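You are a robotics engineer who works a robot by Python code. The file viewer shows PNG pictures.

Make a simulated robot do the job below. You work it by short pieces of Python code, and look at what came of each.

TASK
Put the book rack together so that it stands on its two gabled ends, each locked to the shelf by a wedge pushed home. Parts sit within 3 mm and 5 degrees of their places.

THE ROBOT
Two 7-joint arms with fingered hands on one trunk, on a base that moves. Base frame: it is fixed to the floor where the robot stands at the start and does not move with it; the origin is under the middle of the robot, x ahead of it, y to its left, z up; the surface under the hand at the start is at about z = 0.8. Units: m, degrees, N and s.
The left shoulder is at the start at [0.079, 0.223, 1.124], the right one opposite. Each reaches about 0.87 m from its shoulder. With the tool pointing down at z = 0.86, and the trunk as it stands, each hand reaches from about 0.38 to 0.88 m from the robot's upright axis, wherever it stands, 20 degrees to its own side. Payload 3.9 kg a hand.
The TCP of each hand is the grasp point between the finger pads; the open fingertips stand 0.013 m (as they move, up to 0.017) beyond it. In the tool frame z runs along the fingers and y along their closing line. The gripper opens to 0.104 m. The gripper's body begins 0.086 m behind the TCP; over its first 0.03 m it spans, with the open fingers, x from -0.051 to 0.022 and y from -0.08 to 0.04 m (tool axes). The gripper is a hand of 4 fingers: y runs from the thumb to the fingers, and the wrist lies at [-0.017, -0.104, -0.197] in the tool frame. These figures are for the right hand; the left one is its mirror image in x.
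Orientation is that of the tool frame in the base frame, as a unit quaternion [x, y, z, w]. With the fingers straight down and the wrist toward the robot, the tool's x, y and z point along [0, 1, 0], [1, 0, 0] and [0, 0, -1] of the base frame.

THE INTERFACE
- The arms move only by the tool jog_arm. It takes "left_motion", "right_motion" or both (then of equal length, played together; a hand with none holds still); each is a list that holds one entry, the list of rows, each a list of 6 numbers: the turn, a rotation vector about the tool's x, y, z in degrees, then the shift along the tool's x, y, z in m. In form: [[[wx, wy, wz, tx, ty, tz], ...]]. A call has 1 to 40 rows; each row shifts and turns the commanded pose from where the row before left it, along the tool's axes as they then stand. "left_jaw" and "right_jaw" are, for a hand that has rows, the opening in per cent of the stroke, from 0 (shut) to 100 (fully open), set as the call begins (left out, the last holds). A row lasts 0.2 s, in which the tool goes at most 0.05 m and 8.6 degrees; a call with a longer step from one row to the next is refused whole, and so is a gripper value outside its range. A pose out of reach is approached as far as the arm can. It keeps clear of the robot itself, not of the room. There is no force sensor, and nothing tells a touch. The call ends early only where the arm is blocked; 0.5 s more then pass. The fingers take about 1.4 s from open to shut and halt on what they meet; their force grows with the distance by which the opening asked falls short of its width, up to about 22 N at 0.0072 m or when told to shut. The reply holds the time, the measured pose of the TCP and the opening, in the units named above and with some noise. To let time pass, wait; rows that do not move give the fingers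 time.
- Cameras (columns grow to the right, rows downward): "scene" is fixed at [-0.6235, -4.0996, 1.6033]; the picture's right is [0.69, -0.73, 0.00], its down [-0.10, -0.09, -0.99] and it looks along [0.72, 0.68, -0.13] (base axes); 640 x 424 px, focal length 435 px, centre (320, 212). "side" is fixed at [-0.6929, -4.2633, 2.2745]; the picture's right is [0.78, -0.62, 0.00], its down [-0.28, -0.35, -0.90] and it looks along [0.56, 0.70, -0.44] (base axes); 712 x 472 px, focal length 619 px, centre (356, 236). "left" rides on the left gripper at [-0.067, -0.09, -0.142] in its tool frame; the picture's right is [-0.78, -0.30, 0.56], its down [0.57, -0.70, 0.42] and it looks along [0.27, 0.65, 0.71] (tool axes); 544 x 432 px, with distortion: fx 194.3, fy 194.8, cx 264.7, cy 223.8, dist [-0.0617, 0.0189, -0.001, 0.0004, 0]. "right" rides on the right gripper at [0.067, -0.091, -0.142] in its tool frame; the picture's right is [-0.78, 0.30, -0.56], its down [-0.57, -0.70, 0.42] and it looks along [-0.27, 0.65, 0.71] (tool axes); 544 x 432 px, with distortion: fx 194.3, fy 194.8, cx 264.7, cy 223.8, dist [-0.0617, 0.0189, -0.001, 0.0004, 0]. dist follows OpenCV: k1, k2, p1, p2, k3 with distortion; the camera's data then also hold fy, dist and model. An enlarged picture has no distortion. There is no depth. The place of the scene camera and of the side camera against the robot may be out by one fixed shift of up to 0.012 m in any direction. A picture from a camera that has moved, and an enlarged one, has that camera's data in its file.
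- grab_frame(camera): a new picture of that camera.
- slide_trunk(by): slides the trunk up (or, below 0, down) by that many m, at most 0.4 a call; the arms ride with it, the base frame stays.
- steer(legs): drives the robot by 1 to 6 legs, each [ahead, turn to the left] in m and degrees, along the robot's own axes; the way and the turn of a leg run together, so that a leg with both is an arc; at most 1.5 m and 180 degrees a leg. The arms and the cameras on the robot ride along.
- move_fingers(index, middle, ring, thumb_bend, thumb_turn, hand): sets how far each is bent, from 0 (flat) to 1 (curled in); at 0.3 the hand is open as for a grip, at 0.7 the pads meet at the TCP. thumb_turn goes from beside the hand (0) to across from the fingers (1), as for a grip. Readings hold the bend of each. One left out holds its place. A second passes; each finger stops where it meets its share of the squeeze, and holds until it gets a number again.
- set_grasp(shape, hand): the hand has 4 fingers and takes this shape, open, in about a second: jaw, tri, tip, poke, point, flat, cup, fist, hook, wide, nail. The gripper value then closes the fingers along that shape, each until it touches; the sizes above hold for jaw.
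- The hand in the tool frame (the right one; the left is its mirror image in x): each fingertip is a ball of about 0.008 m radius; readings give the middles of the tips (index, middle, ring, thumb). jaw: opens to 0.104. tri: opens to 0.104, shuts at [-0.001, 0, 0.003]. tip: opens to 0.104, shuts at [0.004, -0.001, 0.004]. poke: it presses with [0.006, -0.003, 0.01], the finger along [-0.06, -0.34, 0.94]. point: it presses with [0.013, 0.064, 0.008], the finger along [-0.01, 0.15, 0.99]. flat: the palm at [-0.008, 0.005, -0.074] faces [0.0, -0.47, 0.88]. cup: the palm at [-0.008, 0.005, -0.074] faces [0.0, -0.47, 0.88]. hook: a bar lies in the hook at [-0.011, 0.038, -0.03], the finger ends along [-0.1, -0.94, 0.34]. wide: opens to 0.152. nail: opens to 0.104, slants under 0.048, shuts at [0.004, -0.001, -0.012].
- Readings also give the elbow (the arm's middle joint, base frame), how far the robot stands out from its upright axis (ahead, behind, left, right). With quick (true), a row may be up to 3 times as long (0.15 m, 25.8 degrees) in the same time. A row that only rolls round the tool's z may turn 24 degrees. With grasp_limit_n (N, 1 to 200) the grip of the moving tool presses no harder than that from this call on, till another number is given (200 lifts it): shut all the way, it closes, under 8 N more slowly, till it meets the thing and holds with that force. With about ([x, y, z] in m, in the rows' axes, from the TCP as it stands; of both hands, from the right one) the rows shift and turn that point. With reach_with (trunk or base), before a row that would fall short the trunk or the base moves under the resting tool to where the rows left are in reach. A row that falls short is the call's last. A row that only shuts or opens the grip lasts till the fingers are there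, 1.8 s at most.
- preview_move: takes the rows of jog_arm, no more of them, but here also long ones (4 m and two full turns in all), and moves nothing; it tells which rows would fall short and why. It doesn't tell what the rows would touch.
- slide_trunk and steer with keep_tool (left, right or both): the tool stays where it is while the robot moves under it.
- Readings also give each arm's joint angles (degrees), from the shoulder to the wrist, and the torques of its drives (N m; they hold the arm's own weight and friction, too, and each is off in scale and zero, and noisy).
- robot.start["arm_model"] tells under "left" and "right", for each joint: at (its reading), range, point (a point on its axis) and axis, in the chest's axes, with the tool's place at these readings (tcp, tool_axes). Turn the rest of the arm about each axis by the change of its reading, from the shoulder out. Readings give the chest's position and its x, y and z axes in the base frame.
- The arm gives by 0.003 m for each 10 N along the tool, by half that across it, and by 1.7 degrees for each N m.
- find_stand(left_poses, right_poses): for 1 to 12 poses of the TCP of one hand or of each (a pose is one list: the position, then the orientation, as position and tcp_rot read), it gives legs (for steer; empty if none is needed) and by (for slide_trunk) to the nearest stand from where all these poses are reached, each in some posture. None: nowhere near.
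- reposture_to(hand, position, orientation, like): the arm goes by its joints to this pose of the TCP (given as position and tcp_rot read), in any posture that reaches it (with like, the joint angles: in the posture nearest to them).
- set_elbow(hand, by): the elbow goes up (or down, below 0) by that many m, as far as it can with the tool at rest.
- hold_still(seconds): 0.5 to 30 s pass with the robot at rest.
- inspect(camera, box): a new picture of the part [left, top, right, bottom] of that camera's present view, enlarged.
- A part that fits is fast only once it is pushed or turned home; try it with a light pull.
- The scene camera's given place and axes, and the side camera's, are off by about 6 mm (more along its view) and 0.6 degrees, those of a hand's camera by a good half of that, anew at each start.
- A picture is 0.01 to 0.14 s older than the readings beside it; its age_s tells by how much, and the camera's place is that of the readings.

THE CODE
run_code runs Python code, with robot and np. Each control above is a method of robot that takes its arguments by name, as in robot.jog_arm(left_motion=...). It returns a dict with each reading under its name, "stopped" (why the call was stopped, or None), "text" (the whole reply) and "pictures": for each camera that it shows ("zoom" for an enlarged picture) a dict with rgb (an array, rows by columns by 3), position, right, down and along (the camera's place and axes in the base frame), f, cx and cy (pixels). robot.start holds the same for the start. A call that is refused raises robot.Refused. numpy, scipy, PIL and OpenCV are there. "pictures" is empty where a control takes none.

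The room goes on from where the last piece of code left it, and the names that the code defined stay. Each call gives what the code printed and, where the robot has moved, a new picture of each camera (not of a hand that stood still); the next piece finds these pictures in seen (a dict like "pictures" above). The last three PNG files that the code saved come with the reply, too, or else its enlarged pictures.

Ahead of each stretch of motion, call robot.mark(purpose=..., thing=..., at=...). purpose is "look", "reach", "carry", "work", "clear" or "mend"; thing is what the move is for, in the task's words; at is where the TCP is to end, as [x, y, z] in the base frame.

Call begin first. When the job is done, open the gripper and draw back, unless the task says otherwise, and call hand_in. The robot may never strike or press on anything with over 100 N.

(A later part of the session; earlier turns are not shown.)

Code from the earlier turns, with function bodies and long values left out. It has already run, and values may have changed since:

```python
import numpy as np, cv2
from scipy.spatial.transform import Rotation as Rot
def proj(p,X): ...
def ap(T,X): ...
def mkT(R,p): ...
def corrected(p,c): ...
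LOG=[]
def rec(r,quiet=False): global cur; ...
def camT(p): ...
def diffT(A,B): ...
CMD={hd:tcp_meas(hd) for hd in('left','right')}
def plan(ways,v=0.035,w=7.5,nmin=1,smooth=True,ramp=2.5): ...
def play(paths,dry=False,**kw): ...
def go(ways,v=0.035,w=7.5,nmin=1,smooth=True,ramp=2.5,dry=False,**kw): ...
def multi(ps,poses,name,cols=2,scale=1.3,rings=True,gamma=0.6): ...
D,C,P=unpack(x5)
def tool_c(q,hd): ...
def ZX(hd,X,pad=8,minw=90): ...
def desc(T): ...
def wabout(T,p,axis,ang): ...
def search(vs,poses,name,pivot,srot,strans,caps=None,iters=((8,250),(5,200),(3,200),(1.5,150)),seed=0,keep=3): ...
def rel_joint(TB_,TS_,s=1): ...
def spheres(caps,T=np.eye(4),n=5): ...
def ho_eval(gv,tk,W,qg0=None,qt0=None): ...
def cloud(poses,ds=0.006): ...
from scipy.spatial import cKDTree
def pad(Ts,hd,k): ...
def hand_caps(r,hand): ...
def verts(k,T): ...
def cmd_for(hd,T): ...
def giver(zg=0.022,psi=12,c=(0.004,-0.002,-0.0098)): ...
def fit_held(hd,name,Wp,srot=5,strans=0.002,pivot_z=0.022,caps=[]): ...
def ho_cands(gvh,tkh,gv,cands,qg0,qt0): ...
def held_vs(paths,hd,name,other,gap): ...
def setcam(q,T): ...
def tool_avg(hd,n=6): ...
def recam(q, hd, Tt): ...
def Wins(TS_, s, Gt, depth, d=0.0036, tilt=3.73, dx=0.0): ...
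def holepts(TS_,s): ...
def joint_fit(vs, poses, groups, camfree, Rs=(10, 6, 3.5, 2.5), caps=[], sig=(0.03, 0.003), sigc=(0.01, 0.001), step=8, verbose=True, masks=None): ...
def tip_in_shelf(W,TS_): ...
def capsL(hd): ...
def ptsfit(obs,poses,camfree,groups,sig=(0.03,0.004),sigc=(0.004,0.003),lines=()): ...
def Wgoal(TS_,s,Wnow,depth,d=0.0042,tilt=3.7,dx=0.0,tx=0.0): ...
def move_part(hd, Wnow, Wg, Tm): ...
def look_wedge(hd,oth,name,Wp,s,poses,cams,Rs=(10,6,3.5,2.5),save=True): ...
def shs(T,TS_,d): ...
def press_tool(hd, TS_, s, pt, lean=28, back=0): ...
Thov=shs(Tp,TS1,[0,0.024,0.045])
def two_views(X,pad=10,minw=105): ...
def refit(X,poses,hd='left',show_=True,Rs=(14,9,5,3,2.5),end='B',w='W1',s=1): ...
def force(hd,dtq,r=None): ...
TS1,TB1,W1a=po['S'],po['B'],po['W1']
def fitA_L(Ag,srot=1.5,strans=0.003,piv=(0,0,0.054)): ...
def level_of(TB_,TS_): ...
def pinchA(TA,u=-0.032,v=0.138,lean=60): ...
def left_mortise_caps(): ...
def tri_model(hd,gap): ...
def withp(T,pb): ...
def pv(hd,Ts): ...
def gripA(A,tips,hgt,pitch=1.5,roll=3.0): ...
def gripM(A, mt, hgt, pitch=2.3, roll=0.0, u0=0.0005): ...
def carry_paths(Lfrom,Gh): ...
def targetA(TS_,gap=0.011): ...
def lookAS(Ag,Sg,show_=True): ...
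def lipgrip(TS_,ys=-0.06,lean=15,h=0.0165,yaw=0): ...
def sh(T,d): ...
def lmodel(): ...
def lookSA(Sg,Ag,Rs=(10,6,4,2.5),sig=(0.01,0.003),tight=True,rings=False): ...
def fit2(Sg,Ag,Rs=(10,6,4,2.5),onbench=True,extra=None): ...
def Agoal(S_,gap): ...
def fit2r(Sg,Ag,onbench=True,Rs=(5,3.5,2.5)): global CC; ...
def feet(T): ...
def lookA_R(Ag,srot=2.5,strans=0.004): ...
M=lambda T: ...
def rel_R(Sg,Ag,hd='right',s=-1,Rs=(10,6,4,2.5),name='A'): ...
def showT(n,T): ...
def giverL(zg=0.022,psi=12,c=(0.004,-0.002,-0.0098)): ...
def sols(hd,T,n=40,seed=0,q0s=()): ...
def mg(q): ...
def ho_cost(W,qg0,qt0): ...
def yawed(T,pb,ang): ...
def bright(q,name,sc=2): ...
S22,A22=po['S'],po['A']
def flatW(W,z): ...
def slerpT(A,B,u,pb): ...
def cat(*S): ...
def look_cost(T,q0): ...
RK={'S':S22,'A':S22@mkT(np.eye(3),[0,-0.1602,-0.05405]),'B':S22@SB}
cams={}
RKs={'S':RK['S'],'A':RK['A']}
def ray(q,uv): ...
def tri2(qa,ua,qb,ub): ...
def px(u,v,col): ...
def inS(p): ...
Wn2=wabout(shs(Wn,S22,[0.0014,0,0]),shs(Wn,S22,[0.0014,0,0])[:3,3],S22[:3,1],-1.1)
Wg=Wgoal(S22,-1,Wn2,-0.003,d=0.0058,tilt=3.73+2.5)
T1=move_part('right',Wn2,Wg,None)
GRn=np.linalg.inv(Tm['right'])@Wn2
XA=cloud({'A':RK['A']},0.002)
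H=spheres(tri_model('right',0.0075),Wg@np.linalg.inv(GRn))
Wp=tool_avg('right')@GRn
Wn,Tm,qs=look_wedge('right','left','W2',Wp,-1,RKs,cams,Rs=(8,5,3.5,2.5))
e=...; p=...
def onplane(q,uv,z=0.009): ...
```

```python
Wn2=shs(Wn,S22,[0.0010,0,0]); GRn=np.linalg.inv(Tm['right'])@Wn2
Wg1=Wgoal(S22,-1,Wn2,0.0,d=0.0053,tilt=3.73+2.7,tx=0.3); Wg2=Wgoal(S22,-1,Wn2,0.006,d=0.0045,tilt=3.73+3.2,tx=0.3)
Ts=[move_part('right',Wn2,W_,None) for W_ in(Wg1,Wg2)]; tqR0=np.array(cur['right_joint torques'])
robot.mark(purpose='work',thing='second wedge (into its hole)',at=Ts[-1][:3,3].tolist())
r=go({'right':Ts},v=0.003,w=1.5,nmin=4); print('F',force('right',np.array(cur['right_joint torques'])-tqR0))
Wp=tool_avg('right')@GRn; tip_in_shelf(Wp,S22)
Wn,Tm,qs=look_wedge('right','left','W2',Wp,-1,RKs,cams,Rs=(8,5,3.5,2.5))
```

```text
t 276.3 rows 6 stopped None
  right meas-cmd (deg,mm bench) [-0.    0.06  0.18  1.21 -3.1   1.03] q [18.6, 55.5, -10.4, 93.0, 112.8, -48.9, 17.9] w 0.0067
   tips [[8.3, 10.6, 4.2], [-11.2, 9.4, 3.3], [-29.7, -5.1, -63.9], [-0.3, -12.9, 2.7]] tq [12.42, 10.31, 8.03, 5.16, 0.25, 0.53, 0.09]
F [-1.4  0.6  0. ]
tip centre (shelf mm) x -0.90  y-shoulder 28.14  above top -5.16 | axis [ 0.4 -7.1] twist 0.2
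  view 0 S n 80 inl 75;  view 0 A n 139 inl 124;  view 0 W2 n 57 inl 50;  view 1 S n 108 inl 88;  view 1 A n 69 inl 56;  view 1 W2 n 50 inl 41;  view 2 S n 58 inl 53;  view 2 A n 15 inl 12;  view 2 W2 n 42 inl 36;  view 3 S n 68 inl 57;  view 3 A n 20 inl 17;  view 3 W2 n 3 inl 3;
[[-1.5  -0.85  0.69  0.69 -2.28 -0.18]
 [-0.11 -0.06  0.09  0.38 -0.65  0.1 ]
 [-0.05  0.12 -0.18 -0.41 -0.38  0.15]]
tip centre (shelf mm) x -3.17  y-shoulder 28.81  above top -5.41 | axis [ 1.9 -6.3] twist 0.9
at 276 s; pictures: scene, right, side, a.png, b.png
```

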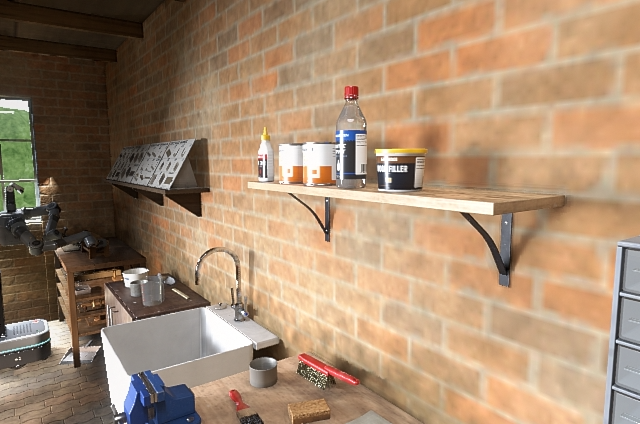

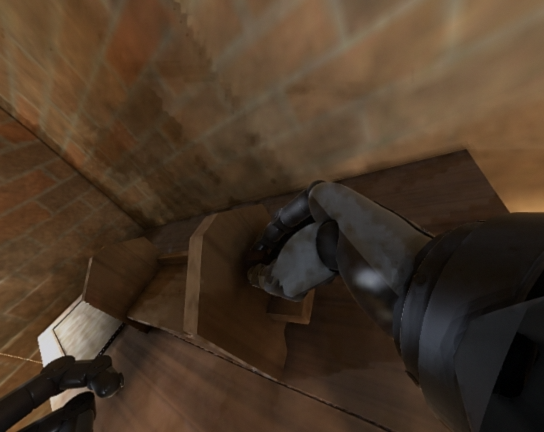

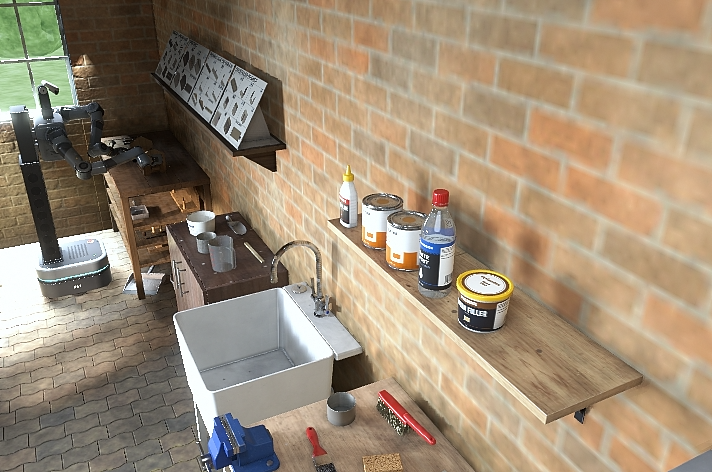

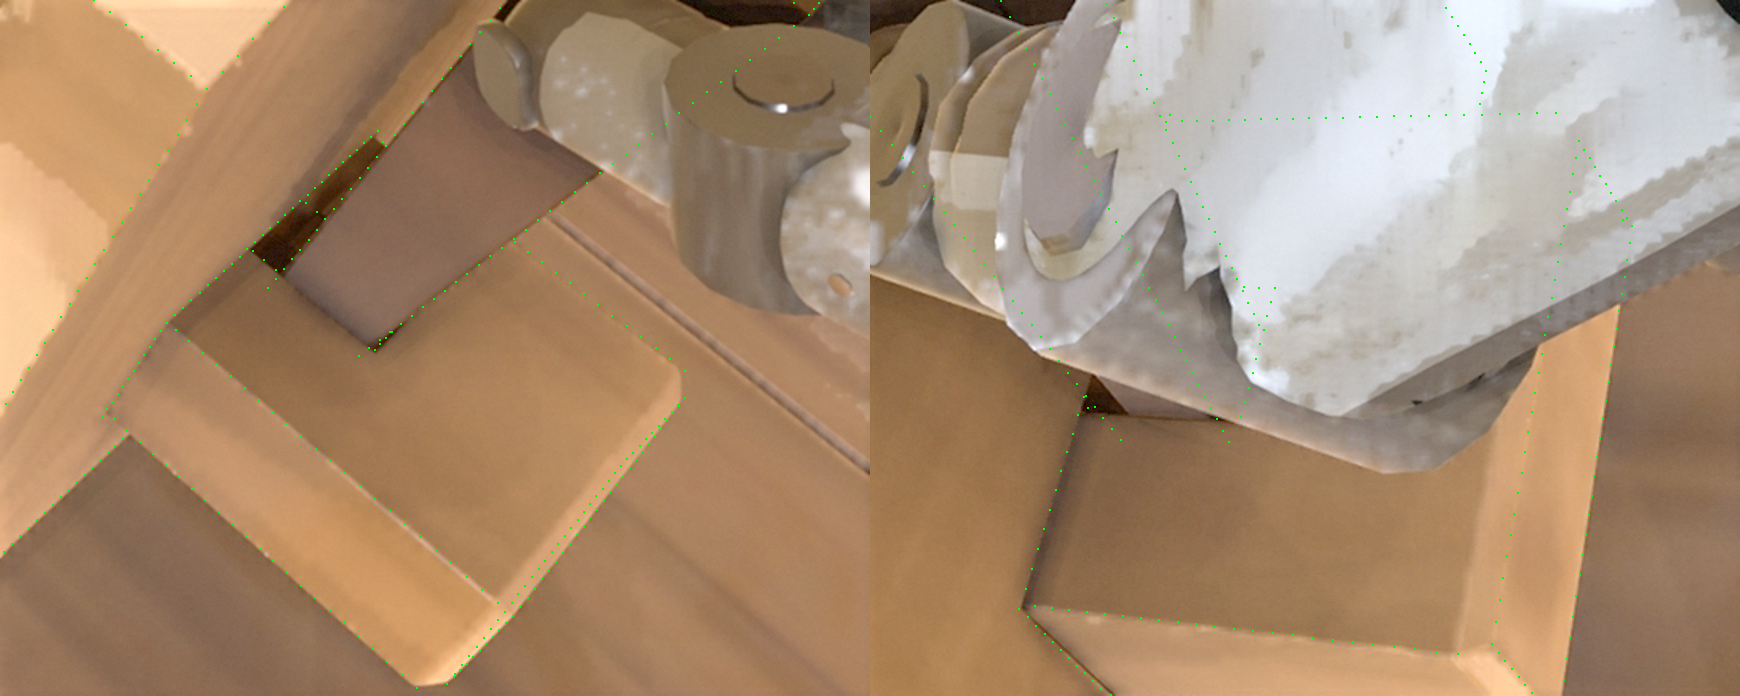

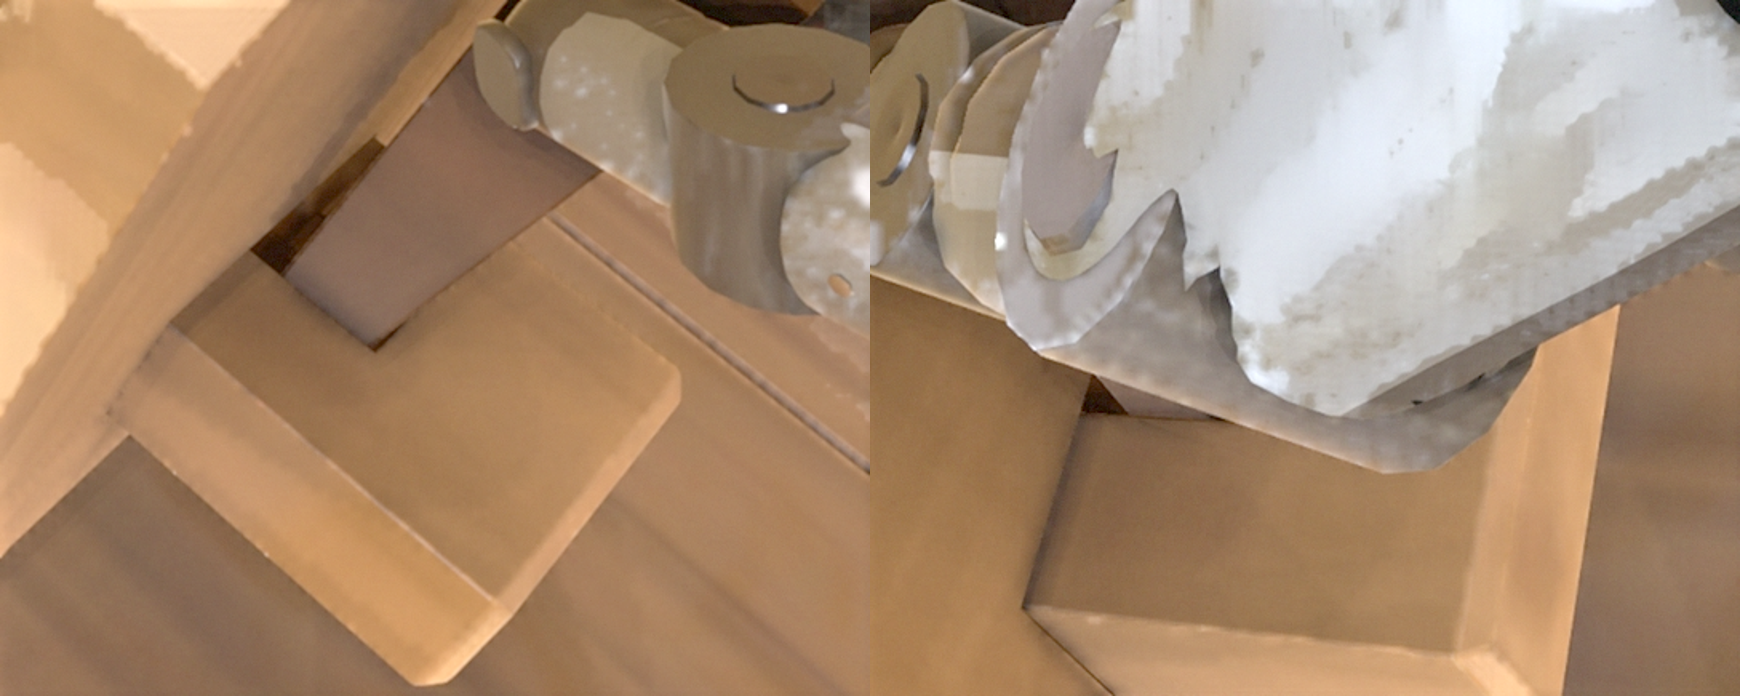

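```python
Wn2=shs(Wp,S22,[0.0003,-0.0005,0]); tip_in_shelf(Wn2,S22)
Wg1=Wgoal(S22,-1,Wn2,0.013,d=0.0032,tilt=3.73+3.9,tx=0.3); Wg2=Wgoal(S22,-1,Wn2,0.022,d=0.0018,tilt=3.73+4.6,tx=0.3)
Ts=[move_part('right',Wn2,W_,None) for W_ in(Wg1,Wg2)]
H=spheres(tri_model('right',0.0075),Wg2@np.linalg.inv(GRn)); X2=cloud(RKs,0.002); print('hand to rack',(cKDTree(X2).query(H[0])[0]-H[1]).min(),'low',(H[0][:,2]-H[1]).min())
H=spheres(tri_model('right',0.029),Wg2@np.linalg.inv(GRn)); print('opened: hand to rack',(cKDTree(X2).query(H[0])[0]-H[1]).min())
robot.mark(purpose='work',thing='second wedge (into its hole)',at=Ts[-1][:3,3].tolist())
r=go({'right':Ts},v=0.004,w=1.5,nmin=4); print('F',force('right',np.array(cur['right_joint torques'])-tqR0))
Wp=tool_avg('right')@GRn; tip_in_shelf(Wp,S22)
Wn,Tm,qs=look_wedge('right','left','W2',Wp,-1,RKs,cams,Rs=(6,3.5,2.5))
```

```text
tip centre (shelf mm) x -0.60  y-shoulder 28.64  above top -5.16 | axis [ 0.4 -7.1] twist 0.2
hand to rack 0.001656480947296788 low 0.8705931995689105
opened: hand to rack 0.0016473441923276072
t 278.0 rows 7 stopped None
  right meas-cmd (deg,mm bench) [ 0.09 -0.12 -0.08  1.78 -3.41  1.41] q [18.1, 54.1, -11.2, 91.3, 114.2, -47.9, 15.1] w 0.0067
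   tips [[8.3, 10.6, 4.2], [-11.2, 9.4, 3.3], [-29.7, -5.1, -63.9], [-0.3, -12.9, 2.7]] tq [12.46, 10.67, 8.5, 4.66, 0.3, 0.5, -0.06]
F [-2.2 -0.7  0.7]
tip centre (shelf mm) x 0.83  y-shoulder 25.49  above top -21.26 | axis [ 0.1 -8.3] twist -0.2
  view 0 S n 64 inl 55;  view 0 A n 136 inl 126;  view 0 W2 n 41 inl 31;  view 1 S n 103 inl 80;  view 1 A n 68 inl 56;  view 1 W2 n 49 inl 40;  view 2 S n 56 inl 55;  view 2 A n 13 inl 11;  view 2 W2 n 45 inl 27;  view 3 S n 54 inl 50;  view 3 A n 13 inl 13;  view 3 W2 n 25 inl 24;
[[ 0.46 -0.8   0.14 -0.02  0.12 -0.7 ]
 [ 0.06  0.01 -0.05 -0.09  0.49  0.32]
 [-0.04 -0.06 -0.15 -0.2   0.55  0.41]]
tip centre (shelf mm) x 0.94  y-shoulder 25.36  above top -21.95 | axis [-0.4 -7.5] twist -0.1
at 278 s; pictures: scene, right, side, a.png, b.png
```

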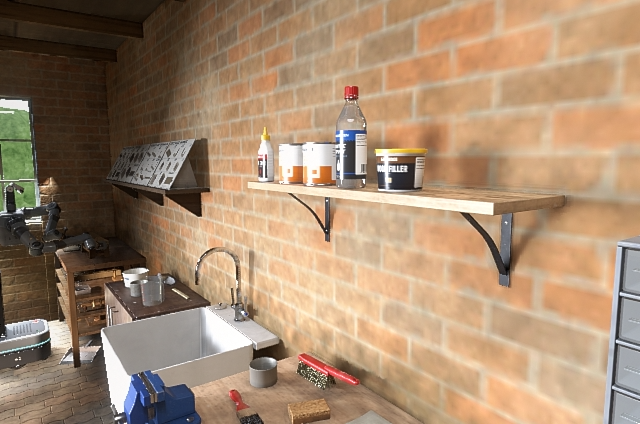

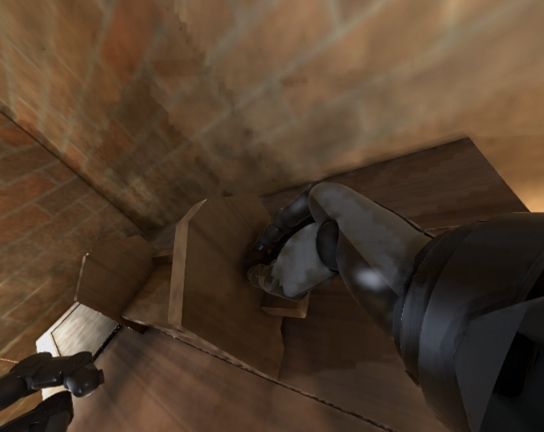

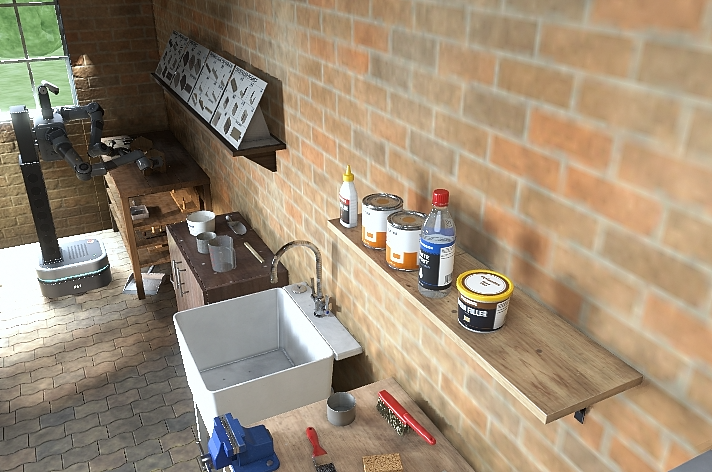

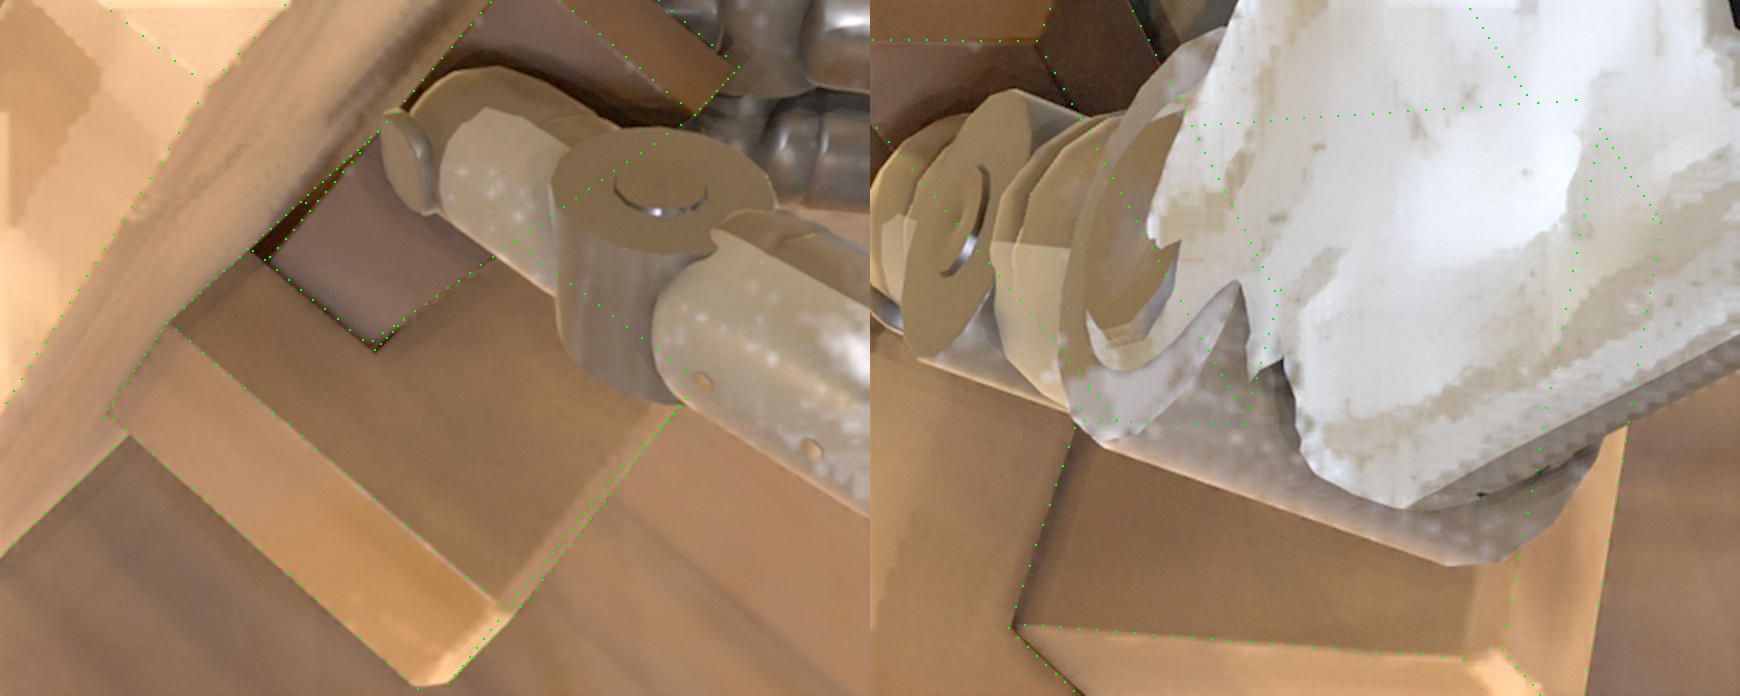

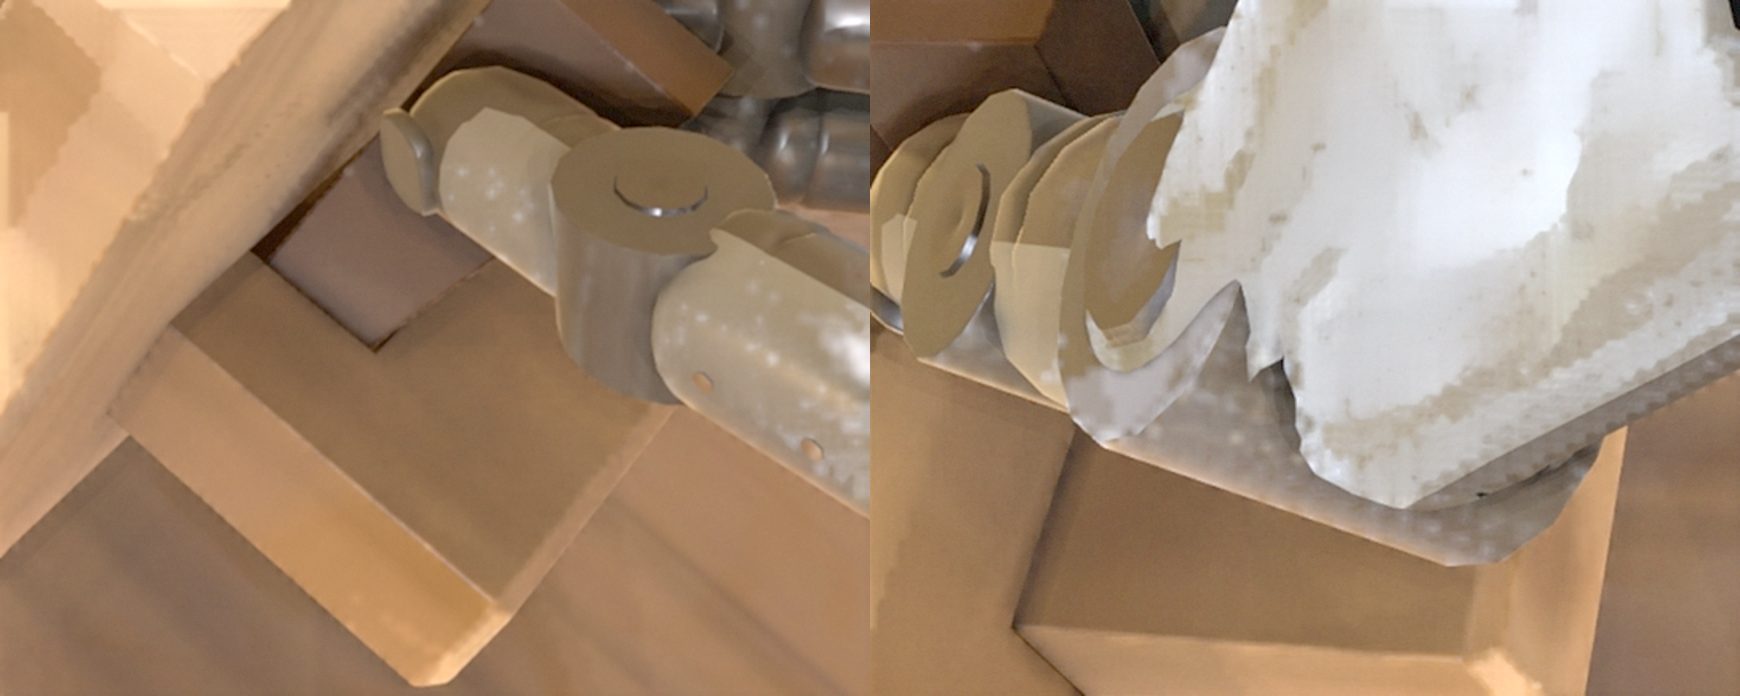

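```python
print(desc(TS1)); M=np.linalg.inv(TS1)@Thov; print(np.round(M,4))
print('first: hover ball',np.round(ap(M,[[-0.0055,-0.0003,0.0025]])*1000,1))
for i in(46,47,48,49):
    l=LOG[i]; T=mkT(Rot.from_quat(l['left_tcp_rot']).as_matrix(),l['left_position']); print(i,np.round(ap(np.linalg.inv(TS1)@T,[l['left_fingertips'][0]])*1000,1),l['left_fingertips'][0],l['left_joint torques'])
Thv=press_tool('right',S22,-1,[0,-0.197,0.009+0.070]); showT('hover',Thv)
TRm=tool_avg('right'); Rnow=CMD['right']; offR=Rnow[:3,3]-TRm[:3,3]
Ra=sh(Rnow@mkT(np.eye(3),[0,0,-0.014]),np.array([0,0,0.008]))
pth=plan({'right':[Ra,sh(Thv,offR)]},v=0.012,w=6)
W2d=Wgoal(S22,-1,Wn,0.036,d=0.0014)
for T in pth['right']:
    H=spheres(tri_model('right',0.029),sh(T,-offR)); print(np.round([(cKDTree(X).query(H[0])[0]-H[1]).min()*1000 for X in(X2,cloud({'W2':W2d},0.002))],1),end=' ')
print(pv('right',pth['right']+[sh(press_tool('right',S22,-1,[0,-0.1795,0.009+0.01]),offR)]))
```

```text
yaw 4.63 tiltX 7.34 rollY 0.26 pos(b) [719.2 -19.9 833.1]
[[ 0.0152  0.9427  0.3334 -0.0014]
 [ 0.8521  0.1623 -0.4976  0.2107]
 [-0.5232  0.2916 -0.8007  0.0849]
 [ 0.      0.      0.      1.    ]]
first: hover ball [[ -1.  204.7  85.7]]
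46 [[ -2.9 202.8  87.1]] [-0.007, -0.0021, 0.0015] [12.15, 8.78, 6.88, 4.48, -1.14, 0.53, 0.01]
47 [[ -0.5 180.5  55.5]] [-0.0076, 0.0002, 0.0027] [12.23, 7.85, 6.78, 5.37, -1.25, 0.62, 0.1]
48 [[ -3.4 180.5  41.8]] [-0.0076, 0.0002, 0.0027] [6.4, 7.11, 0.73, 3.88, 0.63, -0.03, -0.23]
49 [[ -1.1 179.5  41. ]] [-0.0076, 0.0002, 0.0027] [4.15, 6.34, -1.73, 2.49, 1.3, -0.33, -0.41]
hover p [ 732.9 -224.9  939.8] x [-0.07  0.85  0.52] y [ 0.95 -0.1   0.3 ] z [ 0.31  0.52 -0.8 ]
[4.1 7.3] [9.2 8.2] [15.7 11.7] [17.  16.4] [17.8 20.3] [18.  22.8] [18.  24.5] [18.  25.4] [18.  25.3] [18.1 24.8] [18.1 24.6] every row is in reach
at 278 s; pictures: scene, side
```

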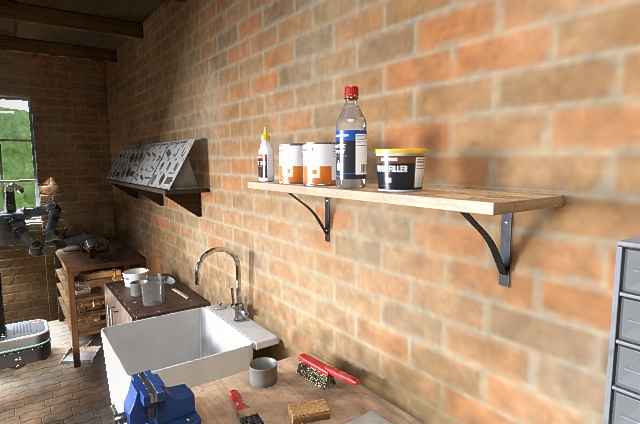

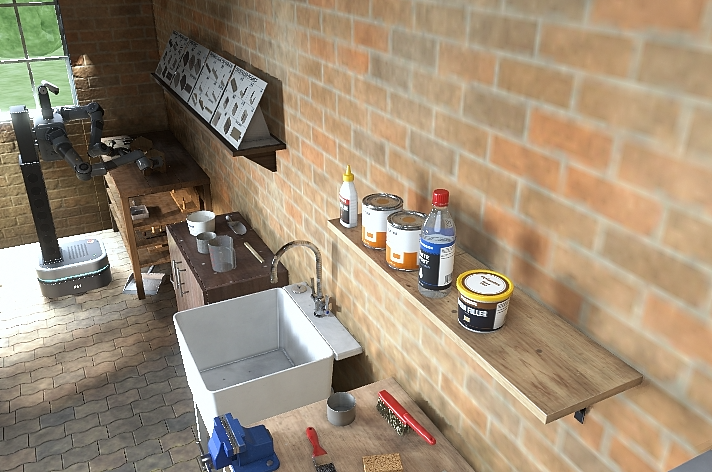

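```python
Thv=press_tool('right',S22,-1,[0,-0.201,0.009+0.068]); pth=plan({'right':[Ra,sh(Thv,offR)]},v=0.012,w=6)
robot.mark(purpose='clear',thing='second wedge (let it slide in)',at=Rnow[:3,3].tolist())
r=play({'right':[Rnow]},right_jaw=28,grasp_limit_n=200)
robot.mark(purpose='reach',thing='second wedge (finger over its head)',at=pth['right'][-1][:3,3].tolist())
r=play(pth)
r=rec(robot.set_grasp(shape='poke',hand='right'),True); print(r['clock'],r['right_fingertips'])
Tm={h_:tool_avg(h_) for h_ in('left','right')}
vv=[setcam(q_,camT(q_)@cams[h_]) for h_ in('left','right') for q_ in [recam(ZX(h_,np.r_[verts('W2',W2d),holepts(S22,-1)],pad=12,minw=100),h_,Tm[h_])]]
Ws=search(vv,{**RKs,'W2':W2d},'W2',np.array([0,0,0.04]),0.8,[0.0006,0.0006,0.005],caps=capsL('right')); tip_in_shelf(Ws,S22)
multi(vv,{**RKs,'W2':Ws},'a.png',cols=2,scale=1.6,rings=False)
```

```text
t 279.7 rows 1 stopped None
  right meas-cmd (deg,mm bench) [ 0.06 -0.16 -0.06  1.86 -3.64  1.41] q [18.1, 54.1, -11.2, 91.3, 114.2, -47.8, 15.1] w 0.0288
   tips [[8.8, 22.8, 3.4], [-10.9, 21.5, 4.0], [-29.8, -7.7, -54.9], [-0.1, -22.8, 2.7]] tq [12.75, 10.57, 7.9, 4.57, 0.29, 0.48, -0.01]
t 282.2 rows 11 stopped None
  right meas-cmd (deg,mm bench) [ 0.19  0.21  0.08  1.87 -2.3   0.64] q [12.7, 69.6, -19.8, 117.4, 48.1, -32.8, 60.4] w 0.0279
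   tips [[8.2, 22.2, 4.2], [-10.9, 21.5, 4.0], [-29.8, -7.7, -54.9], [0.1, -23.7, 3.2]] tq [10.39, 9.84, 9.03, 3.06, -1.04, 0.85, 0.11]
283.8 [[0.0055, -0.0081, -0.0002], [-0.0112, -0.0031, -0.0402], [-0.0301, -0.0063, -0.05], [0.0175, 0.0024, -0.0349]]
search W2 [15.8, 15.3, 14.3] of 42 [ 0.5 -0.7  0.1 -0.2  0.  -7.9]
tip centre (shelf mm) x 0.33  y-shoulder 24.18  above top -43.87 | axis [-0.5 -3. ] twist 0.1
at 284 s; pictures: scene, right, side, a.png
```

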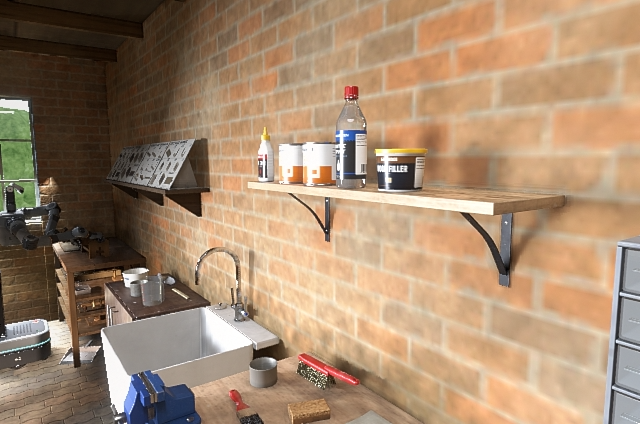

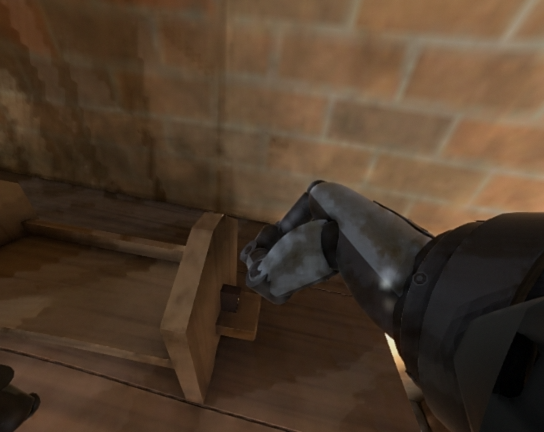

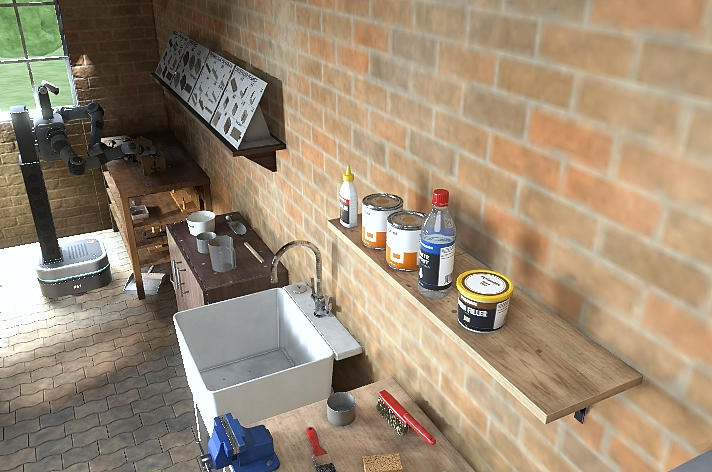

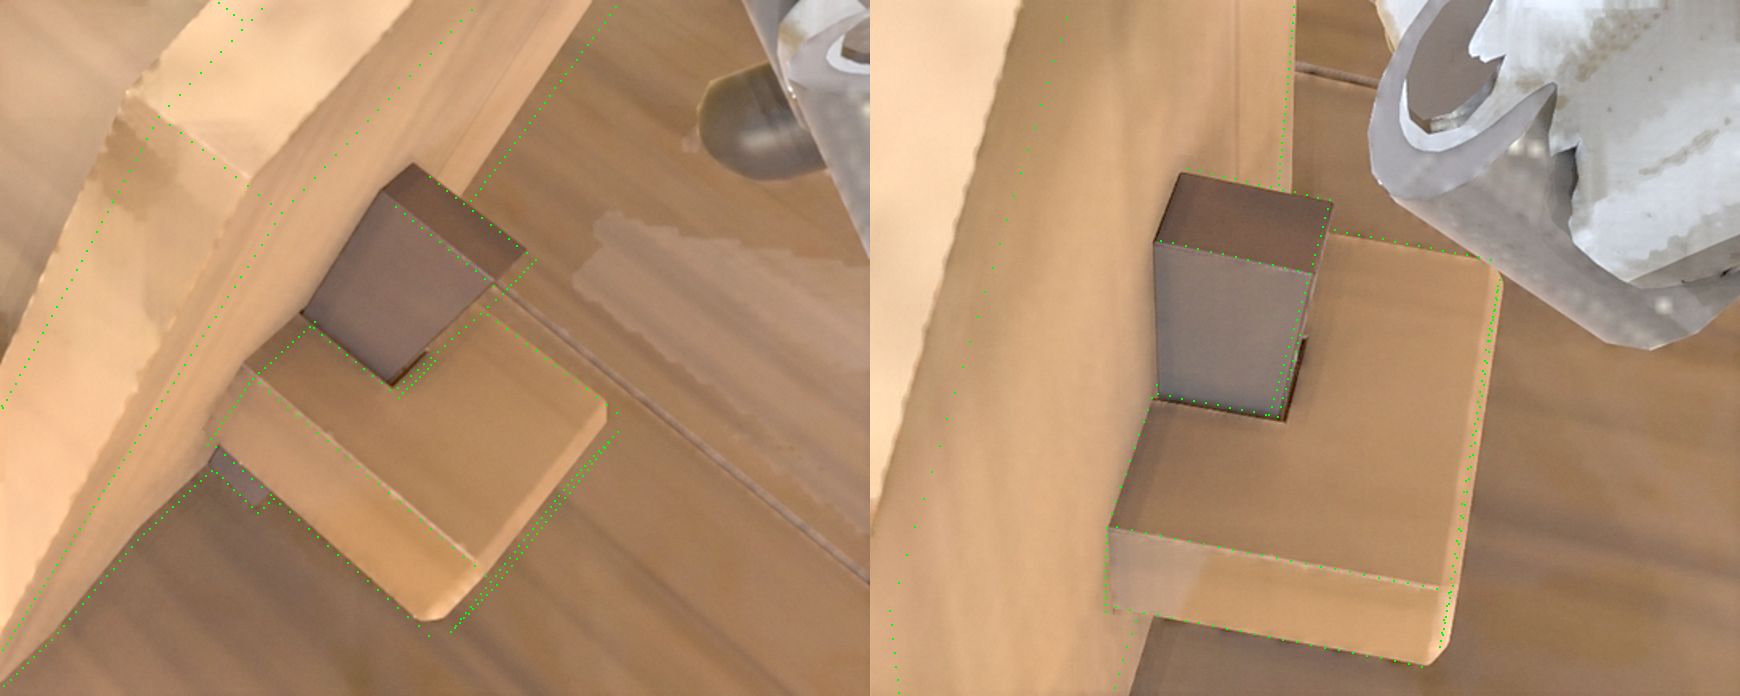

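```python
def fit_all(RK,Wp,cams,Rs=(12,8,5,3.5,2.5),hands=('left','right')):
    Tm={h_:tool_avg(h_) for h_ in hands}; cp=hand_caps(cur,'left')+hand_caps(cur,'right')
    XA=np.r_[verts('A',RK['A']),ap(S22,[[x,y,0.009] for x in(-0.065,0.065) for y in(-0.212,-0.05)])]; XW=np.r_[verts('W2',Wp),ap(S22,[[x,-0.212,0.009] for x in(-0.025,0.025)])]
    raw=[(recam(ZX(h_,X,pad=10,minw=100),h_,Tm[h_]),h_) for h_ in hands for X in(XA,XW)]; po={**RK,'W2':Wp}
    for R_ in(Rs[:2],Rs[2:]):
        vs=[(setcam(q_,camT(q_)@cams[h_]),list(po),h_) for q_,h_ in raw]
        po,qs=joint_fit(vs,po,[['A'],['W2']],list(hands),Rs=R_,caps=cp,sig=(0.02,0.002),sigc=(0.008,0.003),verbose=R_==Rs[2:])
        for j,h_ in enumerate(hands): cams[h_]=np.linalg.inv(camT(raw[2*j][0]))@camT(qs[2*j])
    rel_joint(po['A'],po['S'],-1); tip_in_shelf(po['W2'],po['S']); multi(qs,po,'a.png',cols=2,scale=1.5,rings=False); return po,Tm,qs
RK['A']=wabout(RK['A'],ap(RK['A'],[[0,0,0.054]])[0],S22[:3,0],-1.0)
po,Tm,qs=fit_all(RK,Ws,cams)
print(cur['left_position'],LOG[-5]['left_position'],[k for k in cur if 'chest' in k or 'trunk' in k]); print([ (LOG[i]['chest_position'] if 'chest_position' in LOG[i] else None) for i in(-6,-3,-1)])
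```

```text
view 0 S n 157 inl 127;  view 0 A n 145 inl 139;  view 0 W2 n 27 inl 24;  view 1 S n 88 inl 53;  view 1 A n 122 inl 112;  view 1 W2 n 42 inl 40;  view 2 S n 156 inl 138;  view 2 A n 123 inl 120;  view 2 W2 n 23 inl 22;  view 3 S n 117 inl 108;  view 3 A n 63 inl 62;  view 3 W2 n 61 inl 52;
[[ 0.05 -0.22  0.02  0.52 -0.01 -0.39]
 [-0.91  0.13 -0.3  -0.05 -1.12 -0.32]
 [ 0.19  0.12 -0.12 -0.29  1.41  0.83]
 [ 0.15 -0.03  0.01  0.14  0.94  0.29]]
tenon tip in end frame (mm) [ -0.49 -52.2   53.01] shoulder [-0.4   9.78 54.73] rel yaw/tilt/roll [-0.08  1.6   0.69]
tip centre (shelf mm) x -1.45  y-shoulder 25.31  above top -44.43 | axis [ 1.2 -2.1] twist -0.4
[0.5563, -0.2711, 0.924] [0.5563, -0.2711, 0.924] ['trunk travel left (down, up)', 'chest position', 'chest axes']
[None, None, None]
at 284 s; pictures: a.png
```

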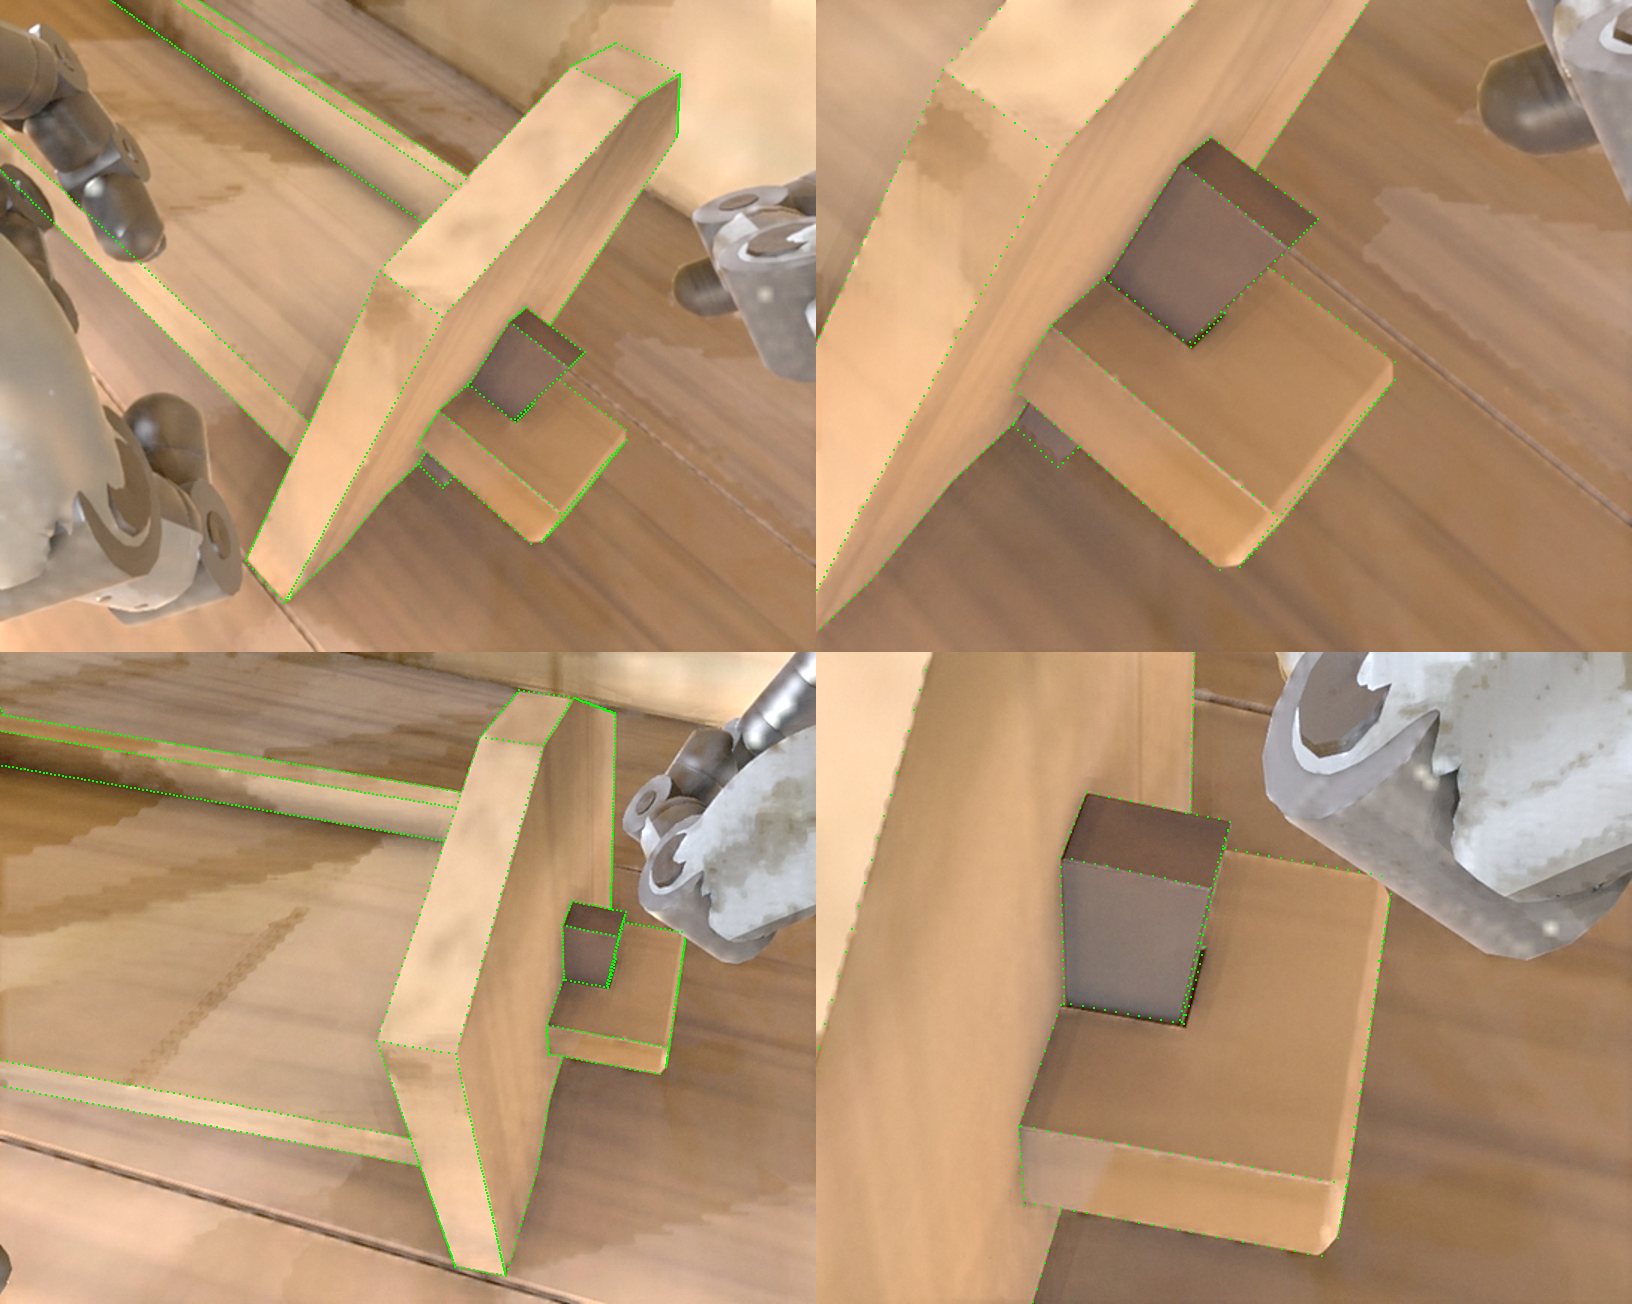

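```python
RK['A']=po['A']; W2n=po['W2']
gR=corrected(robot.grab_frame(camera='right')['pictures']['right'],C['right']); Cr=np.linalg.inv(tool_c(gR,'right'))@camT(gR)
Tcor=Tm['right']@Cr@cams['right']@np.linalg.inv(Cr); print('tool by camera vs by readings',np.round(diffT(Tm['right'],Tcor),2))
hd_=ap(np.linalg.inv(S22)@W2n,[[0,0,0.0735]])[0]; print('head centre',np.round(hd_*1000,1))
offR=CMD['right'][:3,3]-Tcor[:3,3]
Tab=sh(press_tool('right',S22,-1,[0.0,-0.1800,hd_[2]+0.005]),offR); Tmid=shs(Tab,S22,[0,-0.004,0.014])
robot.mark(purpose='reach',thing='second wedge (fingertip on its head)',at=Tab[:3,3].tolist())
r=go({'right':[Tmid,Tab]},v=0.009,w=3,nmin=5)
Tm={h_:tool_avg(h_) for h_ in('left','right')}; Tcor=Tm['right']@Cr@cams['right']@np.linalg.inv(Cr)
ball=ap(Tcor,[cur['right_fingertips'][0]])[0]; print('ball in shelf',inS(ball))
vv=[setcam(q_,camT(q_)@cams[h_]) for h_ in('left','right') for q_ in [recam(ZX(h_,np.r_[verts('W2',W2n),[ball]],pad=14,minw=100),h_,Tm[h_])]]
multi(vv,{**RK,'W2':W2n},'a.png',cols=2,scale=1.6,rings=True)
```

```text
tool by camera vs by readings [ 0.27 -0.63  0.15  0.47 -0.23  1.83]
head centre [   0.1 -178.    38. ]
t 285.9 rows 8 stopped None
  right meas-cmd (deg,mm bench) [ 0.25  0.21  0.23  1.46 -2.95  0.03] q [11.4, 63.2, -22.6, 116.4, 39.8, -32.9, 61.7] w 0.0
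   tips [[5.1, -15.1, -3.7], [-11.9, -3.6, -46.5], [-30.2, -6.9, -54.6], [18.3, 2.0, -34.6]] tq [10.29, 8.83, 8.46, 4.15, -0.92, 0.81, 0.09]
ball in shelf [-17.28  31.06  41.21]
at 286 s; pictures: scene, right, side, a.png
```

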